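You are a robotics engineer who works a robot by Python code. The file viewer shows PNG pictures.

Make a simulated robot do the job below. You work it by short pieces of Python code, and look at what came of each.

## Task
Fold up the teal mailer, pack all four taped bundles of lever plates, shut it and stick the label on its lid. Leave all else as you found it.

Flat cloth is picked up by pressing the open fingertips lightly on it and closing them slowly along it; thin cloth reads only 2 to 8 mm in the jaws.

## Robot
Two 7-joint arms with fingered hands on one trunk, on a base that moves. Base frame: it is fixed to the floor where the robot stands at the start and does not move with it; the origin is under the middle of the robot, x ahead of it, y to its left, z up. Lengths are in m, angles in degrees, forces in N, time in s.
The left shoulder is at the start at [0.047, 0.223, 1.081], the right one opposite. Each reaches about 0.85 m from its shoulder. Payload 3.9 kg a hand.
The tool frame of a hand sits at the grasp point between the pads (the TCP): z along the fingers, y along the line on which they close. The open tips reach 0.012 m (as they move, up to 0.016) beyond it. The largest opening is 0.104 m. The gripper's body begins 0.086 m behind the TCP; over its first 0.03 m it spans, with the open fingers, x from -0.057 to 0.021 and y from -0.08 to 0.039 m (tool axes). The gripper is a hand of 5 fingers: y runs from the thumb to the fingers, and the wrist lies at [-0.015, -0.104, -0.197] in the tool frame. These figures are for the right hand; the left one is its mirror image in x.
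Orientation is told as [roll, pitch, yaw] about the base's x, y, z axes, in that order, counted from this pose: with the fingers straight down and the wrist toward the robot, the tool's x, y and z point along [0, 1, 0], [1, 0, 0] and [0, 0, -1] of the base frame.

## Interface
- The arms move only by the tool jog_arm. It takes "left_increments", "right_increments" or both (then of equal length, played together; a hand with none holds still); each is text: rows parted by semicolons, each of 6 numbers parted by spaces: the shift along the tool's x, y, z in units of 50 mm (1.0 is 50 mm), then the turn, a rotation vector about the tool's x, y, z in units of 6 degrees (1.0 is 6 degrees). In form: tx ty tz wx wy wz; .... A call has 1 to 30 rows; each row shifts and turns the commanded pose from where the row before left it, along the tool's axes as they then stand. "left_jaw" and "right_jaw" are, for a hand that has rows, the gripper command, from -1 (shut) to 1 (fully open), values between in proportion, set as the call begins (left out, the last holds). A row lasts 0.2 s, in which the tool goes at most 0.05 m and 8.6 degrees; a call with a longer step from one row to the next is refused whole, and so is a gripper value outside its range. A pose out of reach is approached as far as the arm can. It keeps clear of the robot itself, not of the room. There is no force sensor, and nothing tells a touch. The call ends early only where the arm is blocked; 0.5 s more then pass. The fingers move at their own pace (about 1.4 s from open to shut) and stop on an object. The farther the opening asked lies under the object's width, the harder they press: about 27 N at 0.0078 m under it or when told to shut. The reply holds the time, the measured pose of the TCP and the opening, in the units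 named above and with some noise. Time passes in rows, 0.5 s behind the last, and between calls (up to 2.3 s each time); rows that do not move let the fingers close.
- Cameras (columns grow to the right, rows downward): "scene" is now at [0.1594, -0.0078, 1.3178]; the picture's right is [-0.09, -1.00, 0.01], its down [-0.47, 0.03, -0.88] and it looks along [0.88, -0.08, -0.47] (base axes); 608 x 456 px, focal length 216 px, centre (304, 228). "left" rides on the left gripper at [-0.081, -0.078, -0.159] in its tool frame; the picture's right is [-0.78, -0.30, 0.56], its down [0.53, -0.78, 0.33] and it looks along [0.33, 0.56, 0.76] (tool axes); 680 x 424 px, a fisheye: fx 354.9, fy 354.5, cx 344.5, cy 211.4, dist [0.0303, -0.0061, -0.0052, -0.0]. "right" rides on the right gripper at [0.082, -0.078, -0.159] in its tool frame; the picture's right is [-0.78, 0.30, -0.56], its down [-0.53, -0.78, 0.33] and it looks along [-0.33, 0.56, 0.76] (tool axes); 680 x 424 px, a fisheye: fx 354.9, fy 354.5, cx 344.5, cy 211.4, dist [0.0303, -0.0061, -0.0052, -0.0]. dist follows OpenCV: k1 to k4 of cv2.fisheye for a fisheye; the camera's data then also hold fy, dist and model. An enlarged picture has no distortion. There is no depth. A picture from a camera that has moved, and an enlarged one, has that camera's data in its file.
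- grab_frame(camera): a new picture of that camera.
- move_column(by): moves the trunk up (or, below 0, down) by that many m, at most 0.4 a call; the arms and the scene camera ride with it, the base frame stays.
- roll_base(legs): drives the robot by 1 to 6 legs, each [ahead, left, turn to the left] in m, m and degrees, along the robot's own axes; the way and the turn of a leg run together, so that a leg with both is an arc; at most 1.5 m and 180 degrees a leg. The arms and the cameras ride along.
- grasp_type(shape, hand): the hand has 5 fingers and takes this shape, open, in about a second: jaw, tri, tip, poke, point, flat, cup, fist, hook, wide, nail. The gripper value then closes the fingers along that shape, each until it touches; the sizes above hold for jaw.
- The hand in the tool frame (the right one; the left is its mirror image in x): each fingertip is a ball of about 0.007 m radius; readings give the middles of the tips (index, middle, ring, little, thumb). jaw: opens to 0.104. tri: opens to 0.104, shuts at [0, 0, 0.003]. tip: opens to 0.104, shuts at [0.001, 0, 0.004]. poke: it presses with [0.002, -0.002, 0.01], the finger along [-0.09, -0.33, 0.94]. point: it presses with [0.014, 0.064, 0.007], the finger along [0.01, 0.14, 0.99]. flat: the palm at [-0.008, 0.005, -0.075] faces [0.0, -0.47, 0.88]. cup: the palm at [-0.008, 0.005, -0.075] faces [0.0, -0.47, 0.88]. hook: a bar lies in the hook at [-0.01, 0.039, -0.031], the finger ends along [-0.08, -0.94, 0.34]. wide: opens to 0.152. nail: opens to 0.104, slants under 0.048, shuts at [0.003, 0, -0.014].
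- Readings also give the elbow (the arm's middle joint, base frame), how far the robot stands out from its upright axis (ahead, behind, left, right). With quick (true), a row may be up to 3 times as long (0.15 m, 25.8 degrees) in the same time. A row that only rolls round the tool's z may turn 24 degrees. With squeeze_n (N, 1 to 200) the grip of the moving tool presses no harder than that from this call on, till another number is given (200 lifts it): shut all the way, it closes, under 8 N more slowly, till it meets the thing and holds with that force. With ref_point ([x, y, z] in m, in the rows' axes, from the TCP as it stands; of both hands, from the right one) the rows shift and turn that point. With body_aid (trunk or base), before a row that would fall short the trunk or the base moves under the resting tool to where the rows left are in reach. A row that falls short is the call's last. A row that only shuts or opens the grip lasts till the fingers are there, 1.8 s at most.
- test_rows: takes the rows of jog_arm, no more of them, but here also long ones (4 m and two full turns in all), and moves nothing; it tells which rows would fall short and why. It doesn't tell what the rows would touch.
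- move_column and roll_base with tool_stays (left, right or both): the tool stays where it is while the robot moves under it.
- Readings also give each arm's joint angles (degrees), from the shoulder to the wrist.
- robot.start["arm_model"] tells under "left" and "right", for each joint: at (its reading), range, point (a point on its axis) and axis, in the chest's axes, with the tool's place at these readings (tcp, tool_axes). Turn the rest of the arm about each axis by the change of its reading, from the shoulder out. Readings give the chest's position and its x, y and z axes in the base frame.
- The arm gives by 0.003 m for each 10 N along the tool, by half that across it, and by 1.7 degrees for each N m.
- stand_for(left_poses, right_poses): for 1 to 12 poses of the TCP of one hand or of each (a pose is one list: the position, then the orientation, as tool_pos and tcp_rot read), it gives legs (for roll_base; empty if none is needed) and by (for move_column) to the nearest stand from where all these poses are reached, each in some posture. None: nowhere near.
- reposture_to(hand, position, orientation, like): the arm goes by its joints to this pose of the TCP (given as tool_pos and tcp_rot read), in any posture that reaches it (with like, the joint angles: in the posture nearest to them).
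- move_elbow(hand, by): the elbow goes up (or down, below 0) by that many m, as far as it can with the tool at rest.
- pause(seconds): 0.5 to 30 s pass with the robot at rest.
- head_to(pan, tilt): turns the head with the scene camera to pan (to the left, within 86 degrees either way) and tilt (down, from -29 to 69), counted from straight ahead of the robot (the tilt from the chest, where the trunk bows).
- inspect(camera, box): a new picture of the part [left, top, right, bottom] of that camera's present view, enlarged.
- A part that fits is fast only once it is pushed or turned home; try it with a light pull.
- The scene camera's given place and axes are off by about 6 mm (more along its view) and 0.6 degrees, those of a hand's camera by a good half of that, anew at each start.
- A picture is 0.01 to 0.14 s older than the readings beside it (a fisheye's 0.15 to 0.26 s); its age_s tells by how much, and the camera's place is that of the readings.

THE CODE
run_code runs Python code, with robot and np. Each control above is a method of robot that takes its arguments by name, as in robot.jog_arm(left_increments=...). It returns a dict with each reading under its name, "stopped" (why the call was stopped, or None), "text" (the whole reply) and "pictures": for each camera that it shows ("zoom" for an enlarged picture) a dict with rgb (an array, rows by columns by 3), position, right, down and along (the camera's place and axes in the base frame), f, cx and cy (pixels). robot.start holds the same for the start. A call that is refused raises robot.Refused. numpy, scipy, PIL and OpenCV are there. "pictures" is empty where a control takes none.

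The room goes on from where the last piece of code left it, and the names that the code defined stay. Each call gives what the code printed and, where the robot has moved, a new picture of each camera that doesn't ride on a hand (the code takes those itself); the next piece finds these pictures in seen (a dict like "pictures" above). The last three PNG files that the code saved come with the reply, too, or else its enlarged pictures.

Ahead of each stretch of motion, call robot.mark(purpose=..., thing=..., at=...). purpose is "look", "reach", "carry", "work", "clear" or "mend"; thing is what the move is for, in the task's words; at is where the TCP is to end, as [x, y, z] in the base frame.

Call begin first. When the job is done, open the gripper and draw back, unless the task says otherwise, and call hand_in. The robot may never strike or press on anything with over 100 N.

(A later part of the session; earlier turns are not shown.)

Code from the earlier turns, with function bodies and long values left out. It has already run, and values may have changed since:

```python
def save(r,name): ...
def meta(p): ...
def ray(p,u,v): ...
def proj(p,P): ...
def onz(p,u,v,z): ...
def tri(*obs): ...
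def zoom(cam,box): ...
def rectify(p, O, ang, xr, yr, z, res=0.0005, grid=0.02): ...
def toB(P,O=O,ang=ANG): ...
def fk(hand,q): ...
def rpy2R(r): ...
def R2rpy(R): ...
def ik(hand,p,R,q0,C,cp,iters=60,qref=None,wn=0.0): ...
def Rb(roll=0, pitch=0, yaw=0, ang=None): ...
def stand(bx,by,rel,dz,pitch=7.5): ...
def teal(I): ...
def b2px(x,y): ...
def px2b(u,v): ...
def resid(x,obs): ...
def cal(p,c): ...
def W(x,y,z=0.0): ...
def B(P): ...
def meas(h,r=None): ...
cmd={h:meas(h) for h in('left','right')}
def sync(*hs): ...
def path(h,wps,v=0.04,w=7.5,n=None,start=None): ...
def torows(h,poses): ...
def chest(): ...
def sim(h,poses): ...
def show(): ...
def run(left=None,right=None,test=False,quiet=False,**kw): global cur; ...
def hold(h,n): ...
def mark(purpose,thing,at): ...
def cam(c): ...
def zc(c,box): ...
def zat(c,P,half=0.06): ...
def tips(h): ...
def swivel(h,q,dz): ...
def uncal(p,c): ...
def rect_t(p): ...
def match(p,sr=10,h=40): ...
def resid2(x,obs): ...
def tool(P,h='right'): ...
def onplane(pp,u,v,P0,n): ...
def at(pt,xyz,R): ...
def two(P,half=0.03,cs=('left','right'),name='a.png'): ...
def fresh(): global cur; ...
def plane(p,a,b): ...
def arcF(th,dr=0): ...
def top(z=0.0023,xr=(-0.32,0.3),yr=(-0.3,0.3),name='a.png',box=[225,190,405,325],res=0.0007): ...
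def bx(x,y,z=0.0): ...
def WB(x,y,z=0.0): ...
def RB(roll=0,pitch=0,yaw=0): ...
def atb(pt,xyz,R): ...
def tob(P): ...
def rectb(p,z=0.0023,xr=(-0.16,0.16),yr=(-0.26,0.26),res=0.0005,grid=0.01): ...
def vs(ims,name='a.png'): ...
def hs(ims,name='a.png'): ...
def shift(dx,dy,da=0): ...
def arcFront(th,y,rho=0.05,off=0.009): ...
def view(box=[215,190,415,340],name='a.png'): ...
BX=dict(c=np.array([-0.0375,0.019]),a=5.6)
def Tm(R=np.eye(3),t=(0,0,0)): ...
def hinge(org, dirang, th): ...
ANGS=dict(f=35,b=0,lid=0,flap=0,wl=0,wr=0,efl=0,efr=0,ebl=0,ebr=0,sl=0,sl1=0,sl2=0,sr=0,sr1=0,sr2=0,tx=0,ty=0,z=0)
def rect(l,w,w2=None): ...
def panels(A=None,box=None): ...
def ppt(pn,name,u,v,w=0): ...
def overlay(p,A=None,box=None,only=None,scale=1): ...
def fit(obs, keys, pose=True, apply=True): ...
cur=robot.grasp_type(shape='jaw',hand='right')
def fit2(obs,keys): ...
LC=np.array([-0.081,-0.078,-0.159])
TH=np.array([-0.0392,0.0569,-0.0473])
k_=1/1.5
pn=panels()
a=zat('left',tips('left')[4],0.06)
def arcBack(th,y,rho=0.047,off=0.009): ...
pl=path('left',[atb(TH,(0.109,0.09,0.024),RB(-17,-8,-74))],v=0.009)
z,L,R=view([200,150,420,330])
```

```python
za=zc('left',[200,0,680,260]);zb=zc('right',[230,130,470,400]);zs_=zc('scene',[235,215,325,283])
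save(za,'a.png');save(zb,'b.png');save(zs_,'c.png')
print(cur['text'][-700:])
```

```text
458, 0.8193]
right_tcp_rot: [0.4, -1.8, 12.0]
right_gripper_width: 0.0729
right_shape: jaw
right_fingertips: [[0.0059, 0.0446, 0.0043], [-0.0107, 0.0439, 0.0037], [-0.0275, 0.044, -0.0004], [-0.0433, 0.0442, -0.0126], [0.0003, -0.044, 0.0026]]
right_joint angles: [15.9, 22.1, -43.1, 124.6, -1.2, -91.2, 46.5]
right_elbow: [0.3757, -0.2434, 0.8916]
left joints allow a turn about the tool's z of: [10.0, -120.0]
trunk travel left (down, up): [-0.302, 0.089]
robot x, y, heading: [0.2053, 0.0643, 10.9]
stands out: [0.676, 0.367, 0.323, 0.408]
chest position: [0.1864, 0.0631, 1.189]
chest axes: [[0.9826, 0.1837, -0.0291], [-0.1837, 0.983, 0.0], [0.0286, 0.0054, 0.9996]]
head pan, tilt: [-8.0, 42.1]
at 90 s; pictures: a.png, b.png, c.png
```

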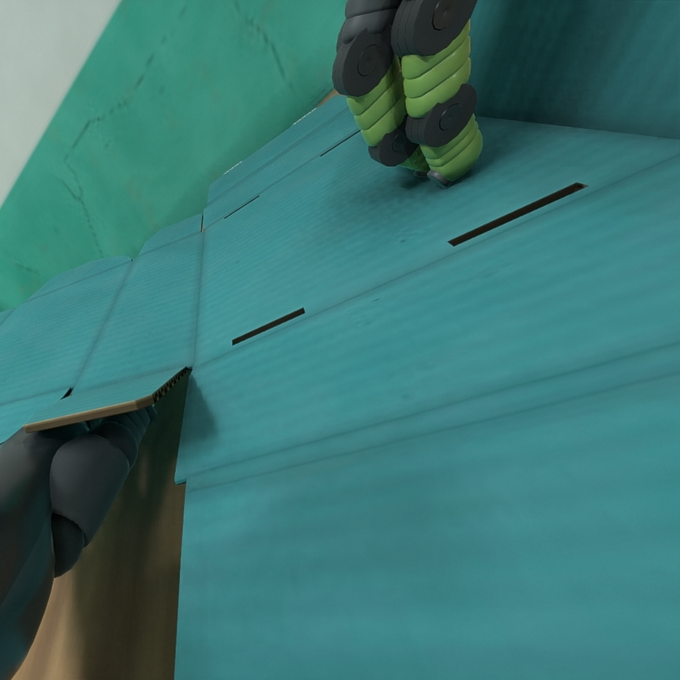

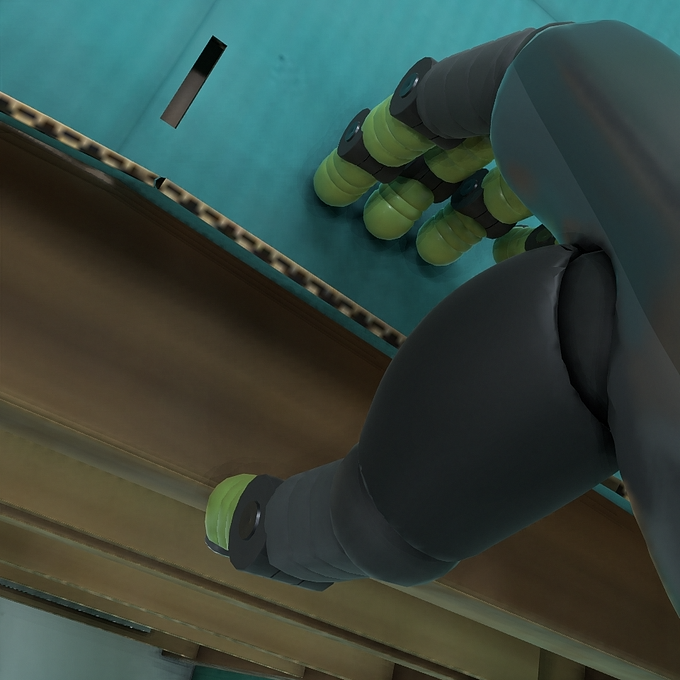

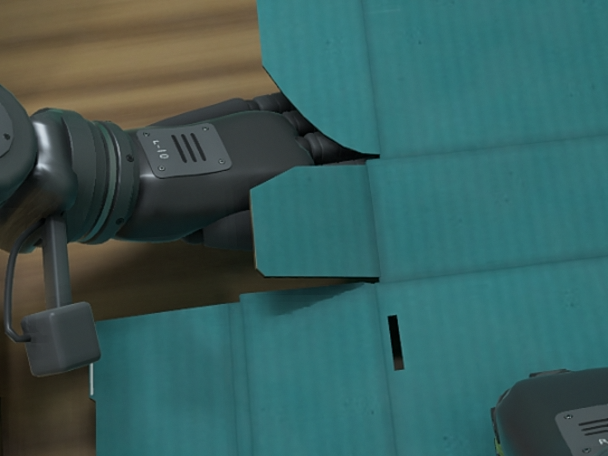

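```python
ANGS.update(z=0.015,ty=-11,b=15,lid=-3,ebl=29,sl=0)
fit2([(za,268.5,326.5,'base',0.036,0.1005),(za,518,214,'base',-0.036,0.1005),(za,242,206.5,'base',0.036,-0.1005),(za,340,142,'base',-0.036,-0.1005),(za,176,483,'sl',0.0655,-0.0695),(za,133,259,'b',0.0645,-0.1045),(za,71,388,'b',0.0645,0.1045),
(zs_,395.5,342.5,'base',0.036,0.1005),(zs_,240,294,'sl',0.0655,-0.0695),(zs_,379,157,'lid',0.002,0.097),(zs_,251,187,'ebl',0.0635,-0.046),(za,24,427,'ebl',0.0635,-0.046),(zb,194,82,'base',-0.036,0.1005),(zb,163,178,'f',0.0645,-0.1045),
(z,625*k_,410*k_,'base',0.036,-0.1005),(z,647*k_,487*k_,'base',-0.036,-0.1005),(z,226*k_,581*k_,'sl2',0.0625,0.063),(z,825*k_,496*k_,'sr2',0.0625,-0.063),(z,536*k_,144*k_,'flap',0.0595,-0.074),(z,393*k_,156*k_,'flap',0.0595,0.074),(L,83,174,'flap',0.045,0.091)],['z','ty','tx','b','lid','f','ebl'])
print(cur['left_fingertips']);pn=panels()
print('back crease',tob(ppt(pn,'b',0,0.1)),'lid crease',tob(ppt(pn,'b',0.0645,0.1)),'front',tob(ppt(pn,'f',0,0.1)),tob(ppt(pn,'f',0,-0.1)))
Tb=np.linalg.inv(pn['b'][0]);T0=np.linalg.inv(pn['base'][0])
print('left tips in wall frame',[(Tb@np.r_[t,1])[:3] for t in tips('left')]);print('right tips in base frame',[(T0@np.r_[t,1])[:3] for t in tips('right')])
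hs([overlay(za),overlay(zs_)])
```

```text
shift [ 4.2 -2.  -0.1] {'z': 0.012, 'ty': -10.452, 'tx': 0.002, 'b': 11.254, 'lid': 0.008, 'f': 71.014, 'ebl': 24.067} res [2.5 3.8 1.3 0.9 0.3 3.2 2.8 1.6 2.  2.1 1.4 0.4 1.9 0.  2.2 3.  0.4 3.4 3.1 4.9 0.7]
[[-0.0121, 0.0966, -0.0232], [0.0112, 0.1057, -0.0195], [0.0328, 0.0981, -0.0239], [0.055, 0.0748, -0.0359], [-0.0403, 0.0564, -0.0476]]
back crease [0.0674 0.1    0.0264] lid crease [0.1273 0.1    0.0502] front [-0.0674 -0.1     0.0015] [-0.0674  0.1     0.0015]
left tips in wall frame [array([ 0.0666,  0.0598, -0.038 ]), array([ 0.0902,  0.0577, -0.0468]), array([ 0.1077,  0.0725, -0.0509]), array([ 0.1215,  0.104 , -0.051 ]), array([ 0.0314,  0.0945, -0.0143])]
right tips in base frame [array([-0.0393,  0.0564,  0.0078]), array([-0.0394,  0.0397,  0.0083]), array([-0.0382,  0.0229,  0.0121]), array([-0.0358,  0.007 ,  0.0239]), array([-0.1264,  0.0482,  0.0227])]
at 90 s; pictures: a.png
```

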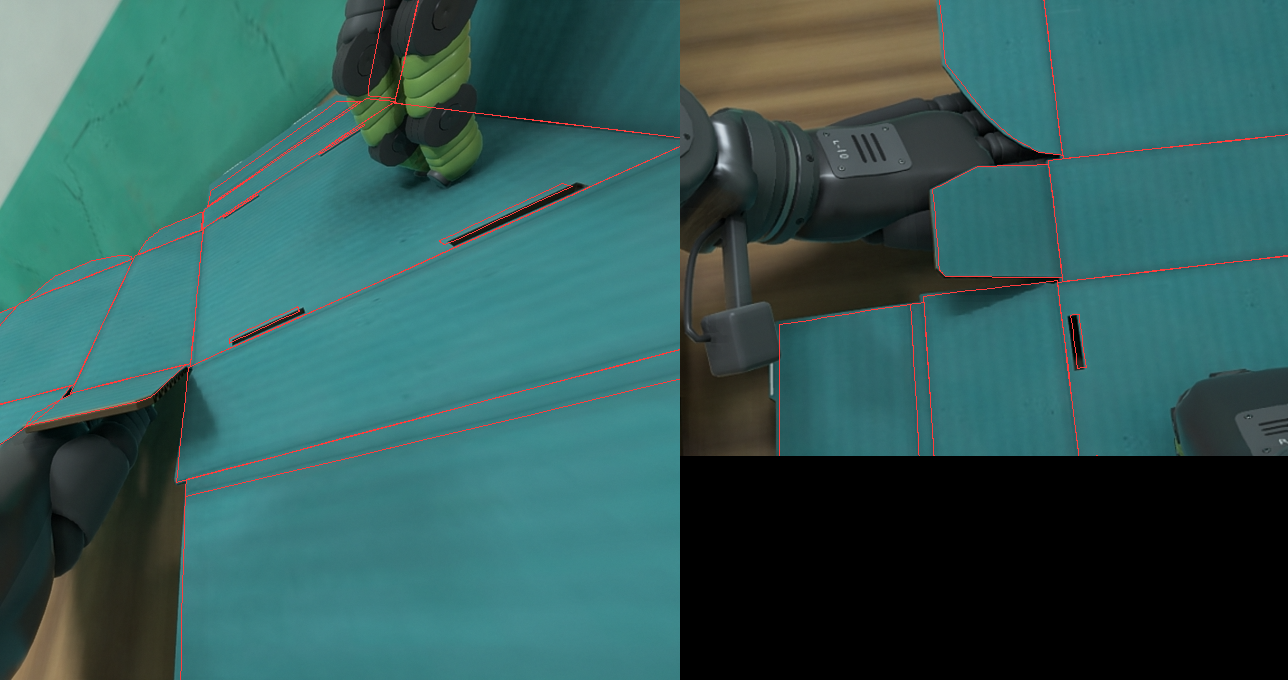

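```python
mark('mend','teal mailer back wall',WB(-0.06,0.045,0.006))
p0=tob(cmd['right'][0]);print(p0)
pr=[(WB(*p_),RB(0,a_,0)) for p_,a_ in[((p0[0],0.047,0.02),0),((p0[0],0.047,0.036),0),((-0.076,0.047,0.044),1),((-0.064,0.047,0.044),2),((-0.06,0.047,0.032),3),((-0.06,0.047,0.02),3),((-0.06,0.047,0.01),3),((-0.06,0.047,0.005),3)]]
run(None,pr,right_jaw=1)
print([tob(t) for t in tips('right')],[tob(t) for t in tips('left')])
z,L,R=view([200,150,420,330])
ANGS.update(z=0,ty=0,tx=0,b=45,lid=0,f=61,ebl=30)
vs([overlay(z,scale=1.5)]);vs([overlay(L),overlay(R)],'b.png')
```

```text
[-0.0864  0.0494  0.003 ]
left B [ 0.0783  0.1117 -0.0389] err mm [-1.   3.8 -1.9] deg 0.7 w 0.096 q [50.8, 6.3, -40.4, 39.9, 86.1, -53.0, -76.8] elb [-0.22  0.38  0.18]
right B [-0.1186  0.0329  0.0175] err mm [ 3.   1.1 12.5] deg 3.5 w 0.0948 q [19.9, 19.8, -41.6, 119.4, 0.8, -92.3, 45.7] elb [-0.42 -0.17  0.09]
[array([0.0027, 0.0538, 0.0149]), array([0.0004, 0.0368, 0.0148]), array([0.0019, 0.0209, 0.018 ]), array([-0.0019,  0.0048,  0.0372]), array([-0.1163,  0.0477,  0.0155])] [array([0.1442, 0.0615, 0.0131]), array([0.1689, 0.058 , 0.0127]), array([0.1867, 0.0727, 0.0155]), array([0.1997, 0.1041, 0.0209]), array([0.1037, 0.0949, 0.019 ])]
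at 93 s; pictures: scene, a.png, b.png
```

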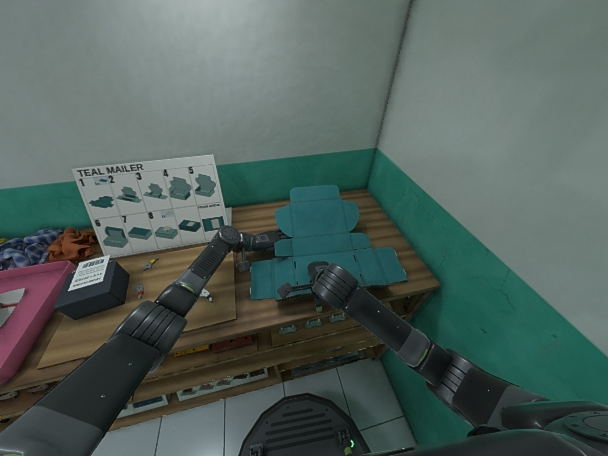

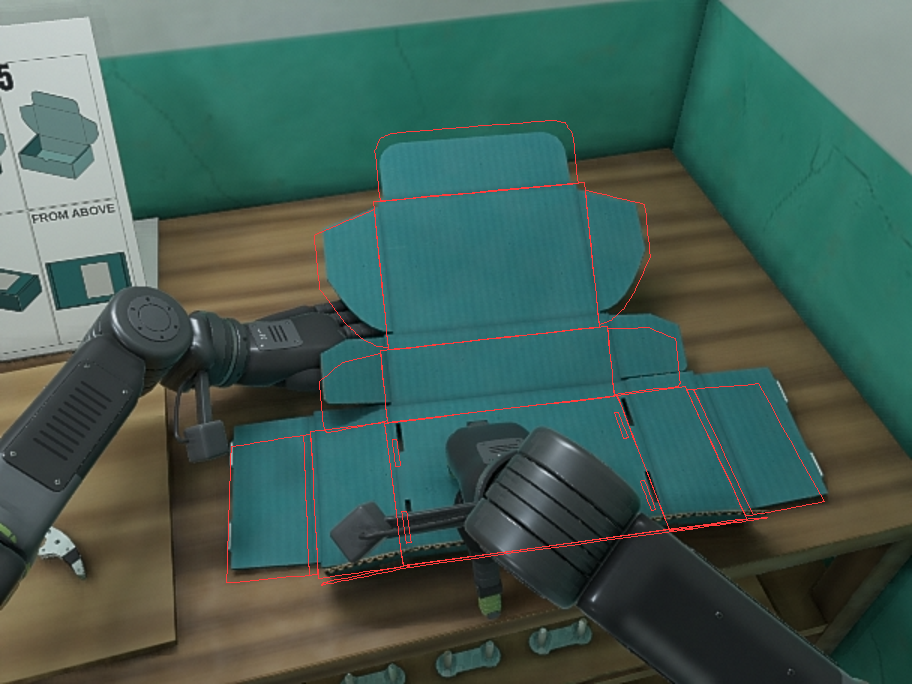

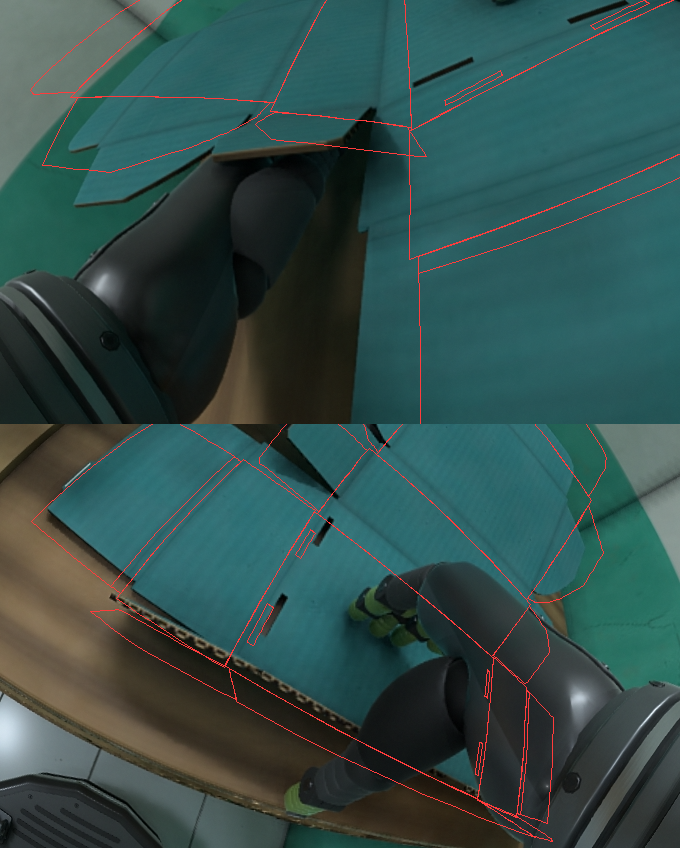

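```python
za=zc('left',[200,0,680,260])
ANGS.update(z=0.007,ty=-6,b=22,lid=0,ebl=29)
fit2([(z,399*k_,438*k_,'base',0.036,0.1005),(z,629*k_,411*k_,'base',0.036,-0.1005),(z,650*k_,486*k_,'base',-0.036,-0.1005),(z,232*k_,570*k_,'sl2',0.0625,0.063),(z,827*k_,496*k_,'sr2',0.0625,-0.063),(z,542*k_,132*k_,'flap',0.0595,-0.074),(z,398*k_,143*k_,'flap',0.0595,0.074),(z,391*k_,331*k_,'lid',0.002,0.097),
(L,444,72,'base',0.036,0.1005),(L,598,12,'base',-0.036,0.1005),(L,358,230,'sl',0.0655,-0.0695),(L,70,150,'flap',0.045,0.091),(L,249,117,'b',0.0645,0.1045),(R,323,531-424,'base',0.036,0.1005),(R,276,611-424,'base',-0.036,0.1005),(R,49,510-424,'sl2',0.0625,0.063),(R,110,597-424,'efl',0.0635,0.046)],['z','ty','b','lid','f'])
print(BX,cur['left_fingertips']);pn=panels()
Tb=np.linalg.inv(pn['b'][0]);T0=np.linalg.inv(pn['base'][0])
print('left tips in wall frame',[(Tb@np.r_[t,1])[:3] for t in tips('left')][4]);print('right tips in base frame',[(T0@np.r_[t,1])[:3] for t in tips('right')][0])
def bpose(t,rho=0.054):
    f=np.clip((t-35)/60,0,1)
    return atb(TH,arcBack(t,0.088,rho),RB(-16,-18+12*f,-73-11*f))
pl=[bpose(t) for t in(30,36,44,54,64,74,84,94,104,112,120)]
for i in(0,1,3,5,10): sim('left',pl[:i+1]);print('cam',tob(pl[i][0]+pl[i][1]@LC))
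```

```text
shift [ 6.2 -4.8 -0.7] {'z': 0.008, 'ty': -5.985, 'b': 26.344, 'lid': -4.992, 'f': 66.814} res [1.5 2.2 0.8 0.9 0.7 2.5 2.  1.5 0.7 0.9 1.3 1.8 0.9 0.7 1.9 1.  0.2]
{'c': array([-0.06  , -0.0254]), 'a': np.float64(-6.1038955526000995)} [[-0.0112, 0.0957, -0.0243], [0.0112, 0.1057, -0.0195], [0.0328, 0.0981, -0.0239], [0.055, 0.0748, -0.0359], [-0.0391, 0.0558, -0.0449]]
left tips in wall frame [ 0.0244  0.1004 -0.0132]
right tips in base frame [-0.0042  0.058   0.0054]
left n 1 end q [ 51.   3. -38.  36.  87. -45. -86.] maxerr 0.0002 q6min -45.0 elbow Y min 0.366 z min 0.185
cam [0.0097 0.2228 0.0665]
left n 2 end q [ 51.   4. -39.  38.  86. -45. -84.] maxerr 0.0002 q6min -45.0 elbow Y min 0.366 z min 0.183
cam [0.0081 0.2232 0.0722]
left n 4 end q [ 53.   5. -40.  39.  86. -51. -82.] maxerr 0.0002 q6min -51.0 elbow Y min 0.366 z min 0.183
cam [0.0102 0.2297 0.093 ]
left n 6 end q [ 54.   5. -41.  39.  86. -57. -81.] maxerr 0.0002 q6min -57.0 elbow Y min 0.366 z min 0.183
cam [0.009  0.2361 0.1105]
left n 11 end q [ 51.   9. -43.  50.  86. -61. -75.] maxerr 0.0002 q6min -62.0 elbow Y min 0.366 z min 0.183
cam [-0.0177  0.2418  0.1177]
at 95 s; pictures: 252_zoom.png
```

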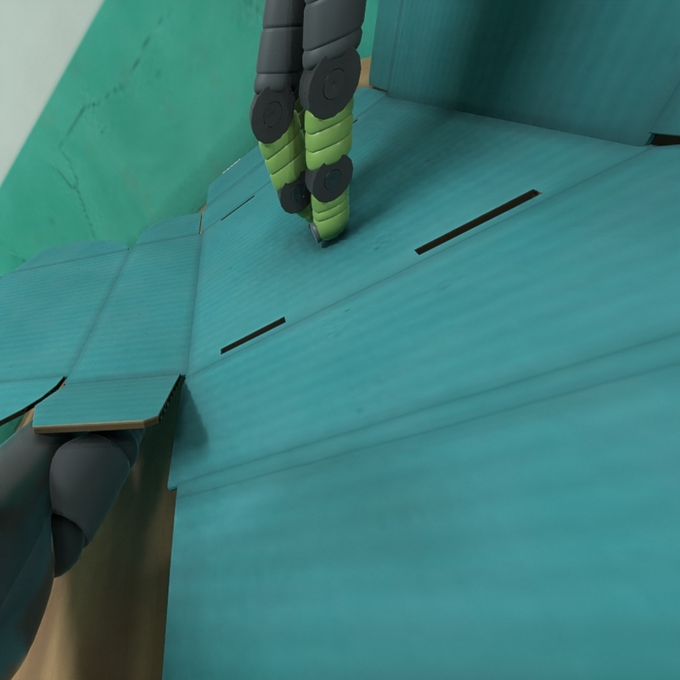

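```python
shift(-0.001,0)
pl=path('left',[bpose(30)],v=0.009)+[bpose(t) for t in(36,44,53,62)]
mark('work','teal mailer back wall',bpose(120)[0])
pr=hold('right',3)+[(cmd['right'][0]-[0,0,0.002],cmd['right'][1])]
run(pl,pr)
print([tob(t) for t in tips('right')],[tob(t) for t in tips('left')],cur['left_fingertips'])
z,L,R=view([200,130,440,330])
ANGS.update(z=0,ty=0,tx=0,b=62,lid=0,f=61,ebl=20)
vs([overlay(z,scale=1.5)]);vs([overlay(L),overlay(R)],'b.png')
```

```text
left B [ 0.0914  0.1014 -0.0117] err mm [0.5 4.  0.3] deg 0.7 w 0.0002 q [53.2, 6.8, -43.2, 42.7, 86.6, -52.2, -78.3] elb [-0.21  0.38  0.19]
right B [-0.117   0.0324  0.0126] err mm [4.6 0.7 9.6] deg 3.7 w 0.0959 q [19.3, 19.9, -41.9, 119.0, -0.1, -91.5, 46.0] elb [-0.42 -0.17  0.09]
[array([-0.002 ,  0.0575,  0.0102]), array([-0.0065,  0.0429,  0.008 ]), array([-0.0025,  0.0245,  0.0134]), array([-0.0062,  0.0085,  0.0326]), array([-0.121 ,  0.0503,  0.0104])] [array([0.1415, 0.0558, 0.0393]), array([0.167 , 0.0522, 0.0406]), array([0.185 , 0.0661, 0.0455]), array([0.1986, 0.0968, 0.0529]), array([0.1049, 0.0907, 0.0477])] [[-0.0123, 0.0965, -0.0247], [0.0112, 0.1057, -0.0195], [0.0328, 0.0981, -0.0239], [0.055, 0.0748, -0.0359], [-0.0367, 0.059, -0.0496]]
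at 98 s; pictures: scene, a.png, b.png
```

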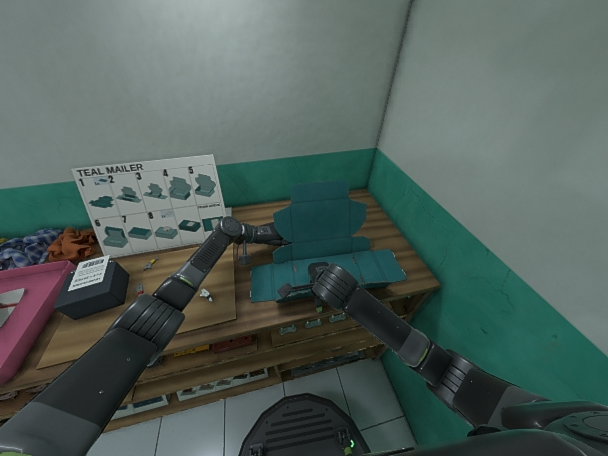

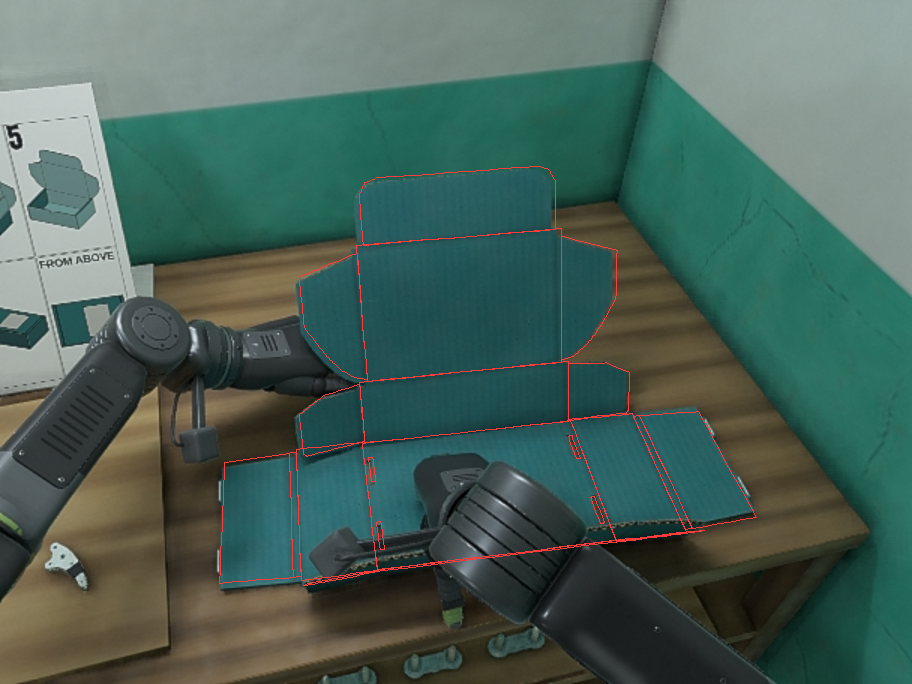

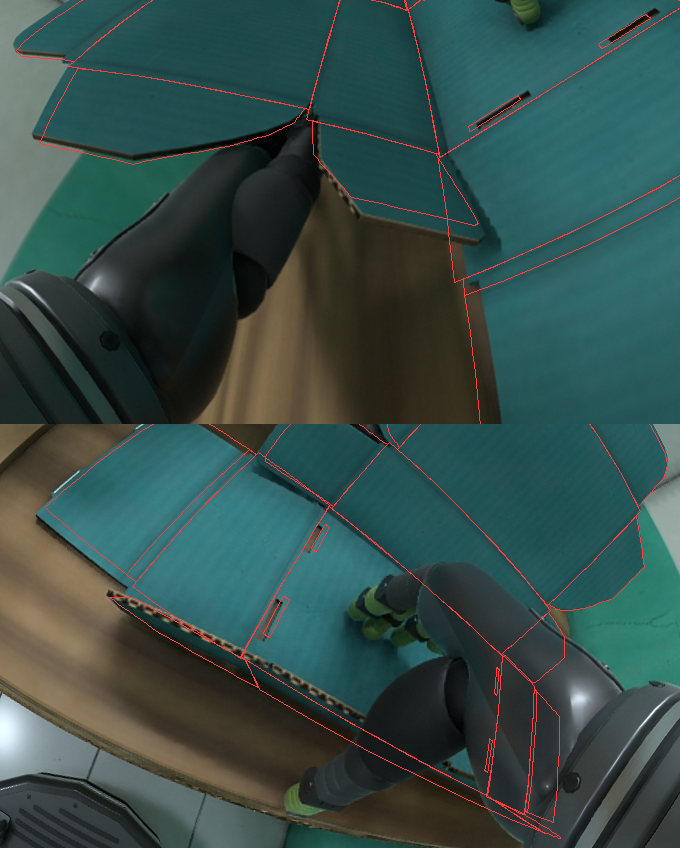

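```python
shift(-0.003,0.001)
pl=[bpose(t,0.052) for t in(68,77,86,95,104,112,119,124,126)]
run(pl,None)
print([tob(t) for t in tips('right')][0],[tob(t) for t in tips('left')][4],cur['left_fingertips'][4])
z,L,R=view([200,130,440,330])
ANGS.update(b=120,lid=0,f=70,ebl=10)
vs([overlay(z,scale=1.5)]);vs([overlay(L),overlay(R)],'b.png')
```

```text
left B [ 0.0345  0.1019 -0.0035] err mm [1.5 1.1 6.8] deg 1.2 w 0.0002 q [49.6, 11.1, -44.8, 54.9, 86.4, -60.1, -71.6] elb [-0.23  0.41  0.18]
right B [-0.1192  0.0344  0.0152] err mm [ 2.4  2.7 12.2] deg 3.1 w 0.0956 q [19.5, 19.9, -41.6, 119.1, 1.0, -91.9, 45.7] elb [-0.42 -0.17  0.09]
[-0.0015  0.0586  0.0122] [0.0583 0.088  0.0581] [-0.0291, 0.0601, -0.0478]
at 102 s; pictures: scene, a.png, b.png
```

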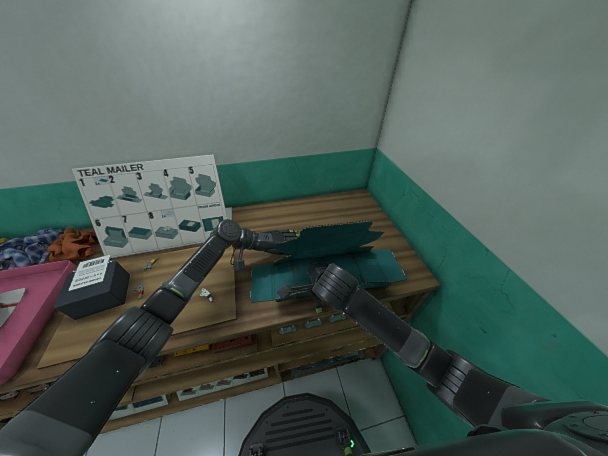

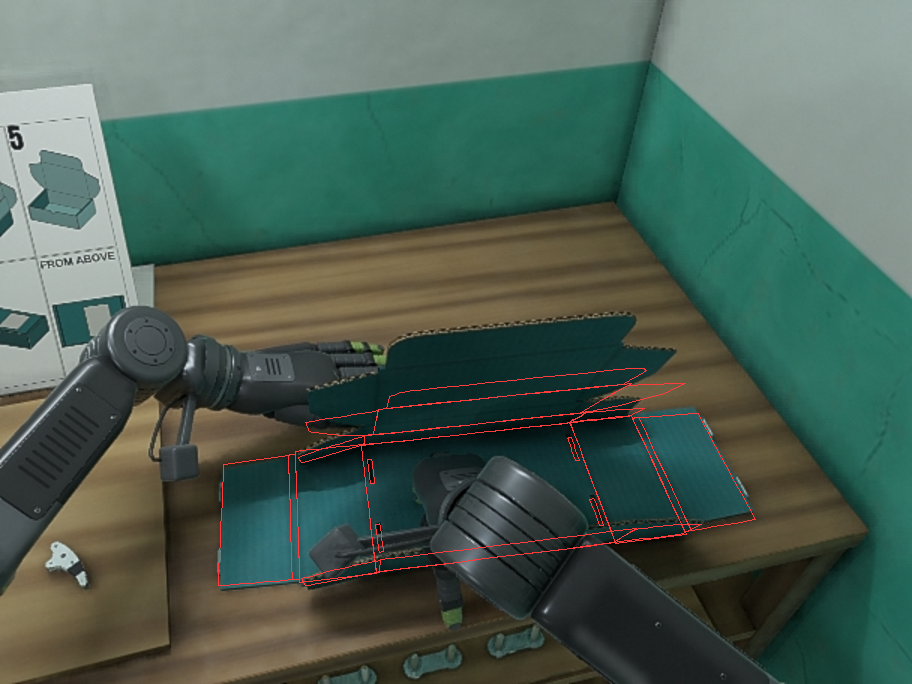

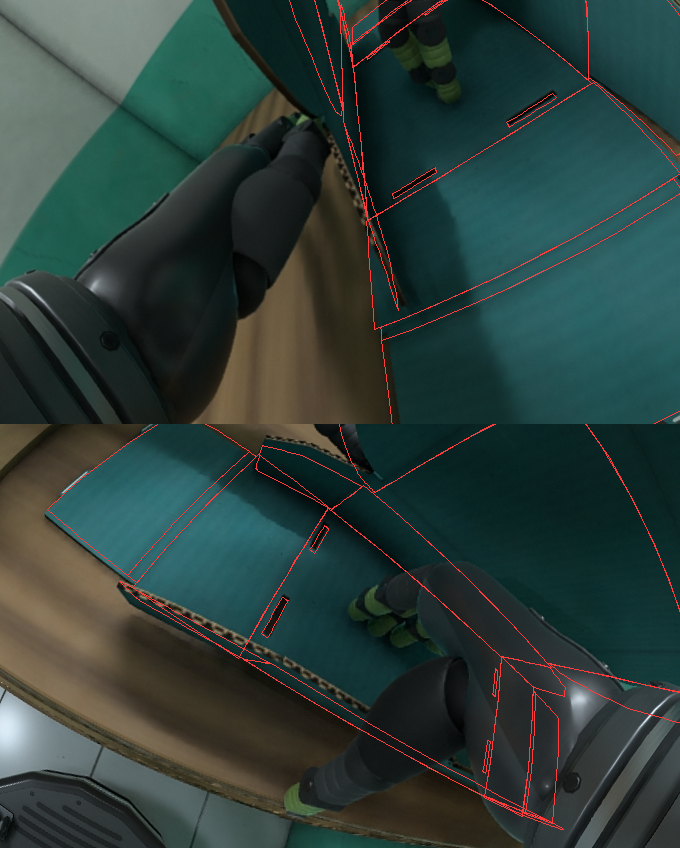

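```python
ANGS['b']=108
fit2([(z,625*k_,314*k_,'flap',0.0595,-0.074),(z,403*k_,333*k_,'flap',0.0595,0.074),(z,676*k_,349*k_,'wr',0.055,0.108),(z,371*k_,471*k_,'base',0.036,0.1005),(z,573*k_,448*k_,'base',0.036,-0.1005),(z,219*k_,587*k_,'sl2',0.0625,0.063),(z,754*k_,518*k_,'sr2',0.0625,-0.063),(L,414,184,'base',0.036,0.1005),(L,531,109,'base',-0.036,0.1005),(R,275,617-424,'base',-0.036,0.1005),(R,378,476-424,'b',0.0645,0.1045)],['b','lid'])
mark('clear','teal mailer back wall',bpose(42)[0])
pl=[bpose(t,0.052) for t in(116,102,88,74,60,48,40)]
run(pl,None)
print([tob(t) for t in tips('right')][0],[tob(t) for t in tips('left')][4],cur['left_fingertips'][4])
z,L,R=view([200,130,440,330])
ANGS.update(b=65,lid=0,f=72,ebl=10)
vs([overlay(z,scale=1.5)]);vs([overlay(L),overlay(R)],'b.png')
```

```text
shift [ 0.4 -0.4  0.3] {'b': 109.487, 'lid': 2.121} res [4.7 4.5 1.  0.6 0.5 0.6 1.2 0.4 0.4 0.7 3.2]
left B [ 0.0984  0.1029 -0.0259] err mm [-0.5  2.9  2. ] deg 0.2 w 0.0002 q [49.4, 6.7, -40.5, 44.2, 84.7, -45.9, -79.4] elb [-0.23  0.39  0.17]
right B [-0.1207  0.0333  0.0127] err mm [0.9 1.5 9.7] deg 2.7 w 0.0965 q [19.5, 19.9, -41.6, 118.8, 1.3, -91.9, 45.6] elb [-0.42 -0.17  0.09]
[-0.0031  0.0578  0.0093] [0.1137 0.0911 0.0286] [-0.0391, 0.0565, -0.0463]
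at 105 s; pictures: scene, a.png, b.png
```

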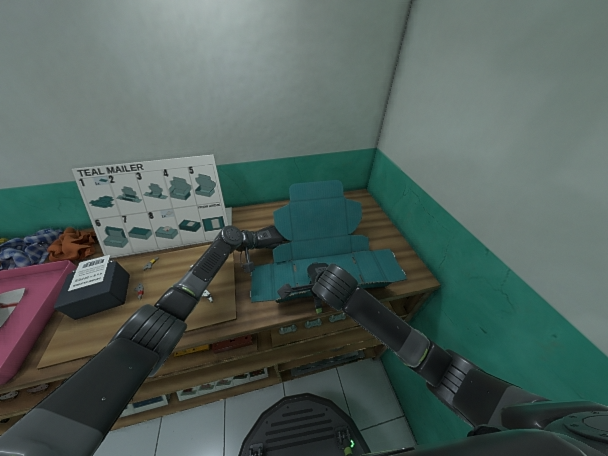

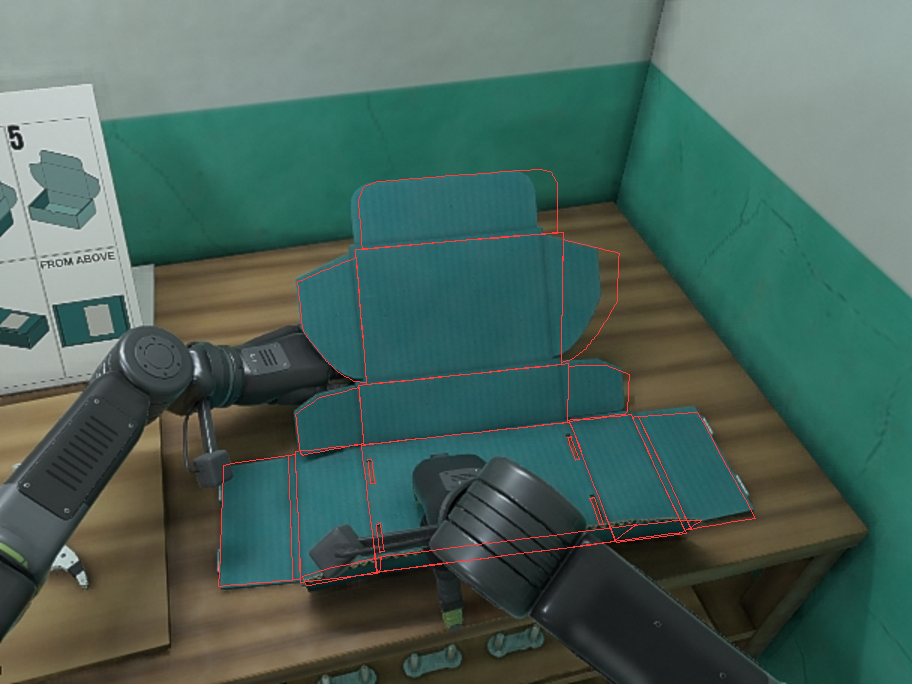

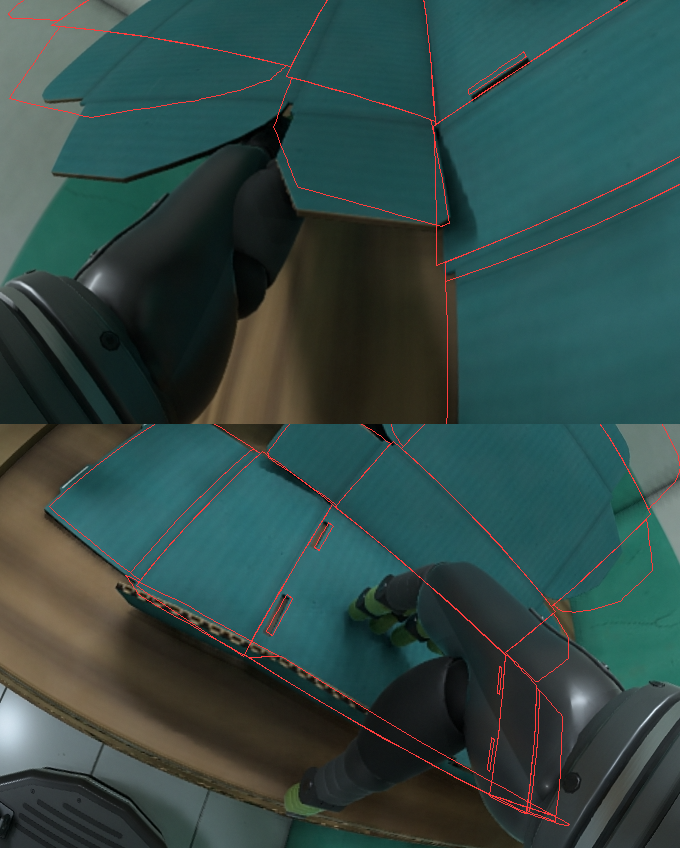

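```python
zr=zc('right',[90,60,400,320]);zl=zc('left',[20,0,680,330])
ANGS.update(b=53)
fit2([(z,517*k_,170*k_,'flap',0.0595,-0.074),(z,370*k_,181*k_,'flap',0.0595,0.074),(z,598*k_,248*k_,'wr',0.055,0.108),(z,371*k_,472*k_,'base',0.036,0.1005),(z,573*k_,447*k_,'base',0.036,-0.1005),(z,219*k_,587*k_,'sl2',0.0625,0.063),(z,754*k_,516*k_,'sr2',0.0625,-0.063),(L,501,80,'base',0.036,0.1005),(R,277,614-424,'base',-0.036,0.1005),(R,320,533-424,'base',0.036,0.1005),(L,291,106,'b',0.0645,0.1045),(L,54,174,'wl',0.055,-0.108),(L,297,211,'ebl',0.0635,-0.046)],['b','lid','ebl'])
hs([overlay(zr,only=['f','ef','slot']),overlay(zl)])
```

```text
shift [0.2 0.6 0.3] {'b': 51.161, 'lid': -2.343, 'ebl': 10.1} res [0.6 1.9 1.2 0.5 1.1 0.6 0.6 2.7 1.2 2.7 2.6 1.4 2.4]
at 107 s; pictures: a.png
```

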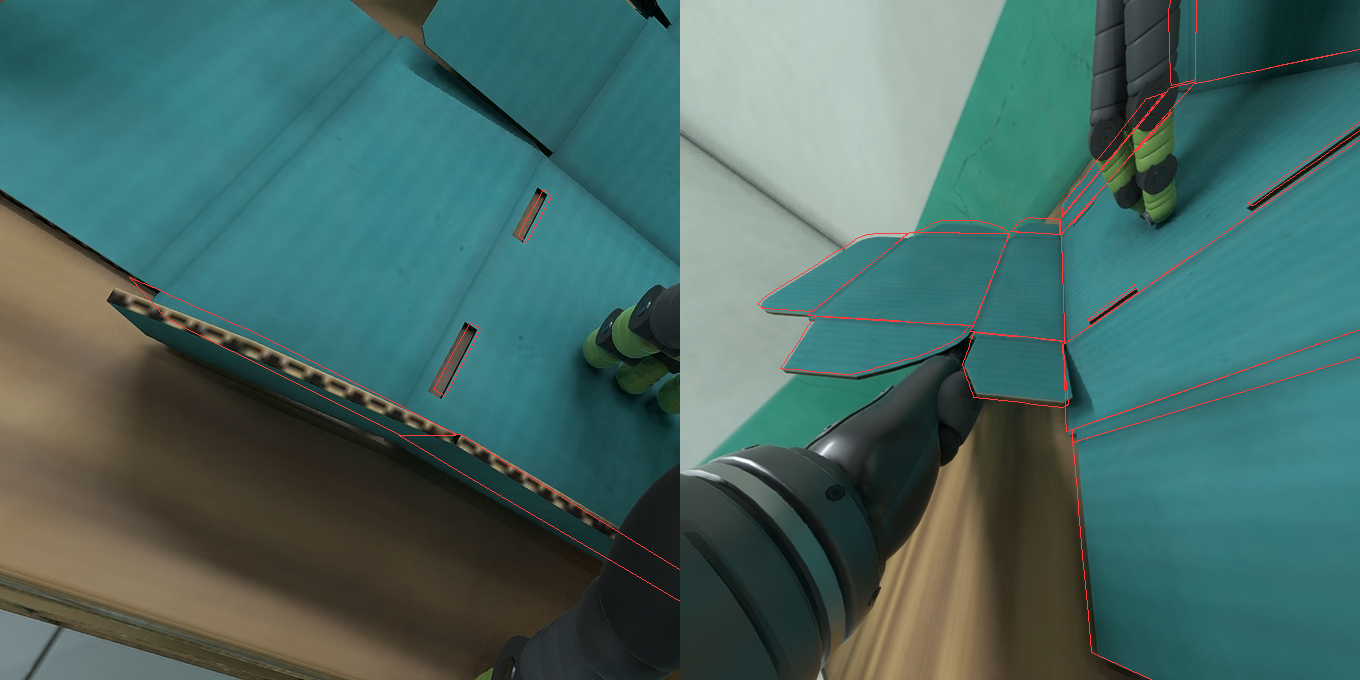

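```python
mark('reach','teal mailer',WB(-0.062,0.064,0.004))
pr=[(WB(*p_),RB(0,a_,0)) for p_,a_ in[((-0.061,0.048,0.014),2),((-0.061,0.053,0.021),2),((-0.062,0.06,0.022),2),((-0.062,0.064,0.021),2),((-0.062,0.064,0.018),2),((-0.062,0.064,0.011),2),((-0.062,0.064,0.0035),2)]]
run(None,pr,right_jaw=-0.58)
print([tob(t) for t in tips('right')])
def bpose2(t,rho=0.046,off=0.009,pit=None):
    f=np.clip((t-35)/60,0,1)
    return atb(TH,arcBack(t,0.085,rho,off),RB(-16-6*f,(-18+12*f) if pit is None else pit,-73-11*f))
pl=[bpose2(t,0.05-0.005*min(1,(t-45)/40),0.009-0.011*max(0,t-51)/65) for t in(48,58,69,80,91,102,111,118,121)]
mark('work','teal mailer back wall',pl[-1][0])
sim('left',pl)
run(pl,None)
print([tob(t) for t in tips('right')][0],[tob(t) for t in tips('left')][4],cur['left_fingertips'][4])
z,L,R=view([200,130,440,330])
ANGS.update(b=120,lid=0,f=74,ebl=5)
vs([overlay(z,scale=1.5)]);vs([overlay(L),overlay(R)],'b.png')
```

```text
left B [ 0.0979  0.1018 -0.0273] err mm [-1.1  1.8  0.6] deg 0.3 w 0.0002 q [49.4, 6.5, -40.4, 43.9, 84.8, -45.9, -79.6] elb [-0.23  0.39  0.18]
right B [-0.1182  0.0465  0.0089] err mm [0.6 0.6 5.4] deg 0.8 w 0.0272 q [20.3, 17.7, -42.4, 117.1, 0.9, -92.6, 45.5] elb [-0.42 -0.16  0.09]
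[array([-0.0548,  0.0705,  0.009 ]), array([-0.0412,  0.053 ,  0.0071]), array([-0.0463,  0.0367,  0.0073]), array([-0.0441,  0.0217,  0.0205]), array([-0.0746,  0.0646,  0.0092])]
left n 9 end q [ 46.   9. -40.  49.  91. -59. -81.] maxerr 0.0002 q6min -61.0 elbow Y min 0.378 z min 0.165
left B [ 0.0309  0.095  -0.0231] err mm [1.8 2.1 1.9] deg 1.2 w 0.0002 q [46.9, 9.6, -42.1, 50.4, 92.5, -58.7, -79.9] elb [-0.24  0.4   0.17]
right B [-0.1164  0.0463  0.0107] err mm [2.4 0.4 7.2] deg 1.0 w 0.0186 q [20.3, 17.7, -42.1, 117.2, 1.1, -92.6, 45.6] elb [-0.41 -0.16  0.09]
[-0.0537  0.0714  0.0088] [0.0431 0.0877 0.0407] [-0.042, 0.0562, -0.0474]
at 111 s; pictures: scene, a.png, b.png
```

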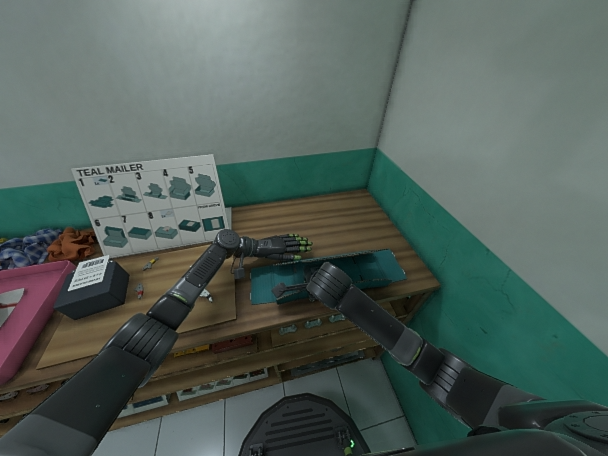

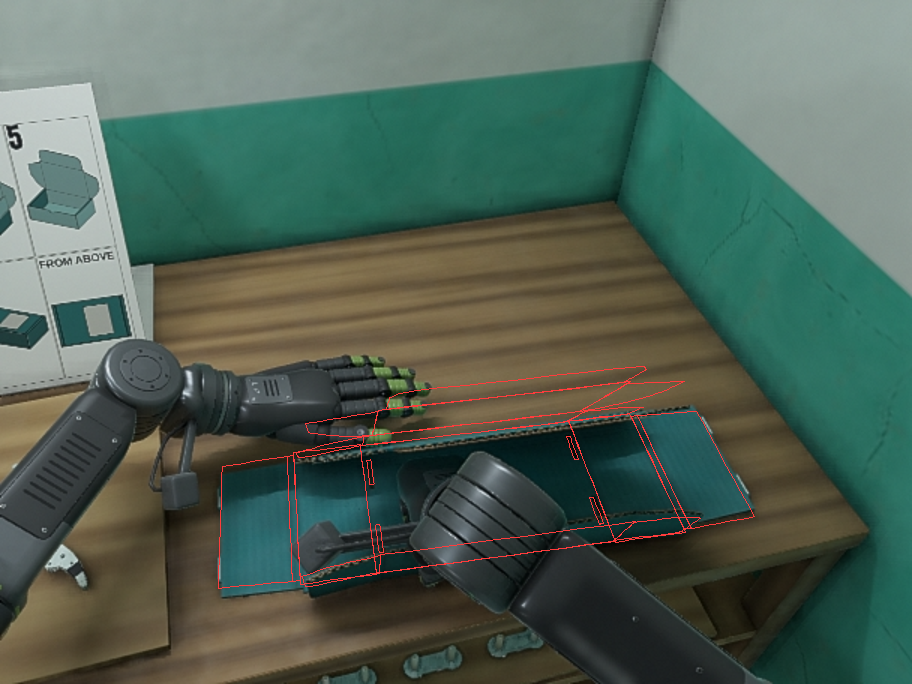

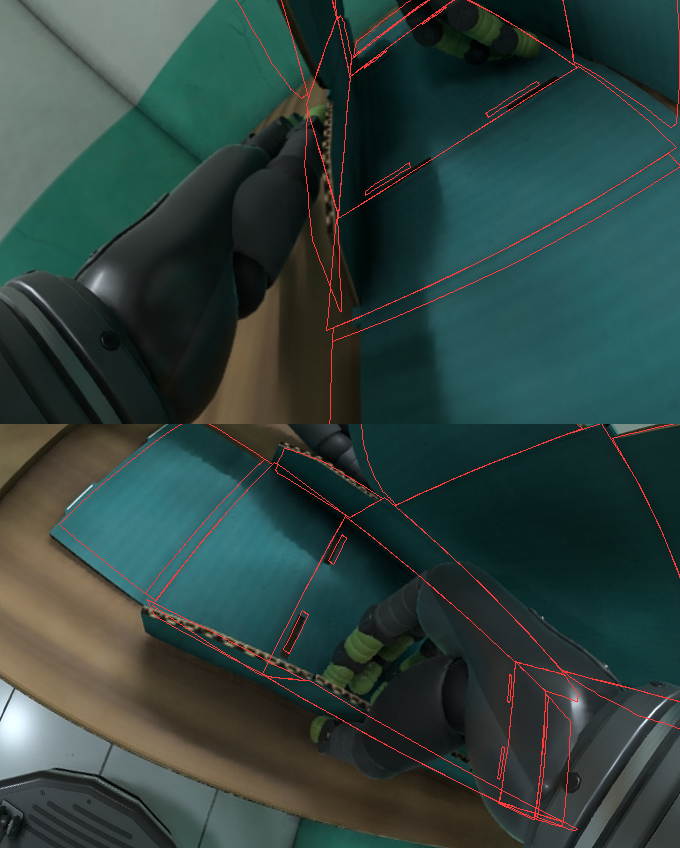

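```python
zr=zc('right',[120,0,420,340]);ANGS.update(b=127,f=80)
fit2([(z,222*k_,597*k_,'sl2',0.0625,0.063),(z,753*k_,517*k_,'sr2',0.0625,-0.063),(L,532,93,'base',-0.036,0.1005),(R,294,636-424,'base',-0.036,0.1005),(R,334,551-424,'base',0.036,0.1005),(R,50,535-424,'sl2',0.0625,0.063),(z,650*k_,412*k_,'flap',0.0595,-0.074),(z,690*k_,408*k_,'wr',0.055,0.108)],['b'])
print([tob(t) for t in tips('right')],cur['right_fingertips'])
hs([overlay(zr,only=['f','ef','slot']),zat('left',WB(-0.06,0.06,0.02),0.06)['rgb']])
```

```text
shift [-3.9  0.5  1.1] {'b': 126.711} res [2.4 2.2 4.2 2.4 1.9 1.  5.1 1.1]
[array([-0.0484,  0.0721,  0.0088]), array([-0.0399,  0.0545,  0.0083]), array([-0.0439,  0.0377,  0.0091]), array([-0.0419,  0.0224,  0.0225]), array([-0.0752,  0.066 ,  0.0082])] [[0.0067, 0.006, 0.0018], [-0.0108, 0.0148, 0.002], [-0.0277, 0.0111, 0.0011], [-0.0428, 0.0131, -0.0124], [0.0001, -0.0207, 0.0029]]
at 111 s; pictures: a.png
```

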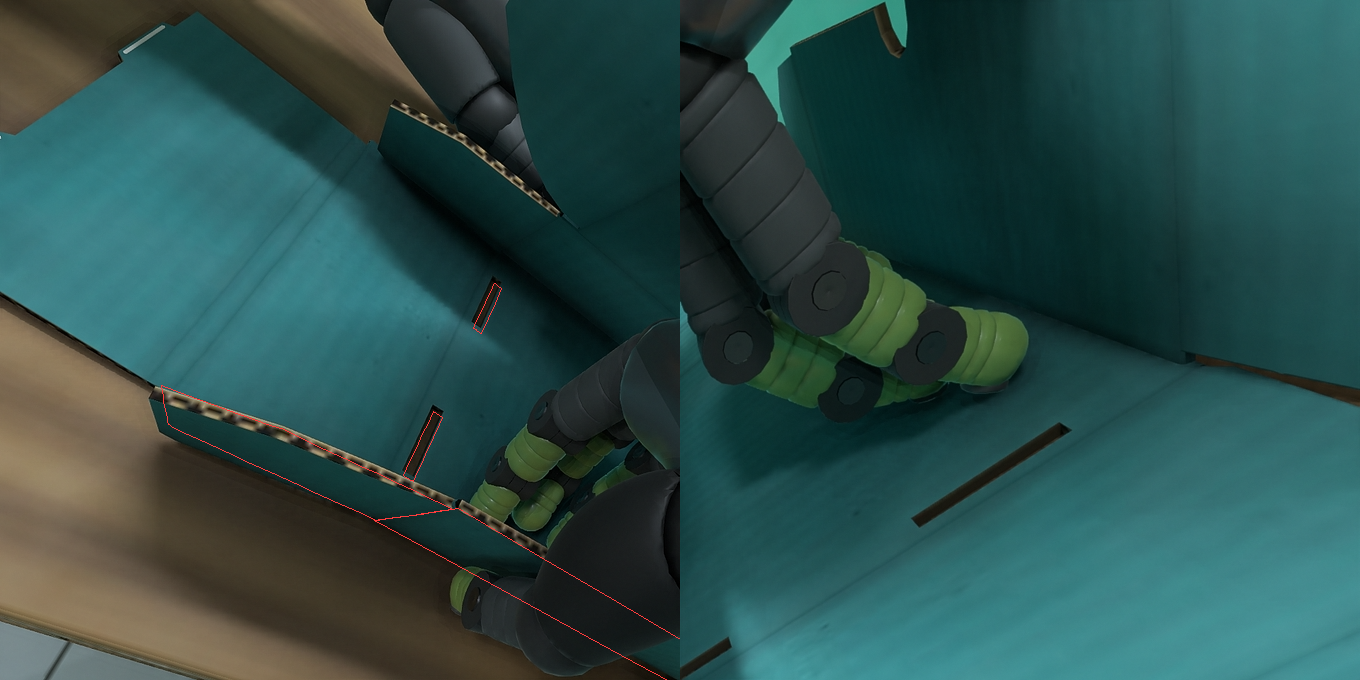

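```python
TJ=np.array([0.0003,-0.019,0.003])
mark('work','teal mailer back wall',atb(TH,arcBack(167,0.085,0.05,0.007),RB(-20,-16,-84))[0])
pr=[atb(TJ,(-0.0765,0.066,z_),RB(0,a_,0)) for z_,a_ in[(0.005,-3),(0.009,-11),(0.0105,-19),(0.0105,-27),(0.0105,-35),(0.0105,-40)]]
pl=hold('left',2)+[atb(TH,arcBack(t,0.085,r_,0.007),RB(-22+2*f,-6-10*f,-84)) for t,r_,f in[(131,0.046,0.1),(136,0.047,0.25),(143,0.048,0.45),(150,0.049,0.65),(157,0.05,0.85),(163,0.05,1),(167,0.05,1)]]
run(pl,pr,test=True)
run(pl,pr)
print([tob(t) for t in tips('right')][4],[tob(t) for t in tips('left')],cur['left_fingertips'][4])
z,L,R=view([200,180,440,380])
ANGS.update(b=163,lid=-28,f=78,ebl=0)
vs([overlay(z,scale=1.5)]);vs([overlay(L),overlay(R)],'b.png')
```

```text
left n 9 end q [ 38.  16. -44.  68.  84. -46. -75.] maxerr 0.0001 q6min -58.0 elbow Y min 0.400 z min 0.135
right n 9 end q [  2.  26. -53. 120. -54. -61.  72.] maxerr 0.0001 q6min -89.0 elbow Y min -0.190 z min 0.082
every row is in reach
left fingertips at the last pose, as now bent (base frame): [[0.741, 0.068, 0.823], [0.766, 0.067, 0.825], [0.78, 0.084, 0.831], [0.791, 0.116, 0.839], [0.694, 0.099, 0.822]]
right fingertips at the last pose, as now bent (base frame): [[0.622, 0.069, 0.829], [0.632, 0.054, 0.835], [0.632, 0.036, 0.833], [0.628, 0.02, 0.845], [0.604, 0.059, 0.811]]
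left B [ 0.0112  0.1032 -0.0227] err mm [ 2.3  2.3 13.2] deg 2.9 w 0.0002 q [38.0, 16.2, -43.0, 69.0, 84.9, -47.4, -73.3] elb [-0.27  0.44  0.14]
right B [-0.1289  0.0486  0.0229] err mm [-3.2  1.4 -2.1] deg 0.4 w 0.0208 q [2.1, 26.0, -53.8, 119.9, -54.4, -61.8, 72.3] elb [-0.52 -0.19  0.08]
[-0.0814  0.0656  0.0072] [array([0.0642, 0.0499, 0.0363]), array([0.0874, 0.0454, 0.0389]), array([0.1061, 0.0584, 0.0438]), array([0.1215, 0.0886, 0.0494]), array([0.0337, 0.0877, 0.0401])] [-0.0311, 0.061, -0.0492]
at 114 s; pictures: scene, a.png, b.png
```

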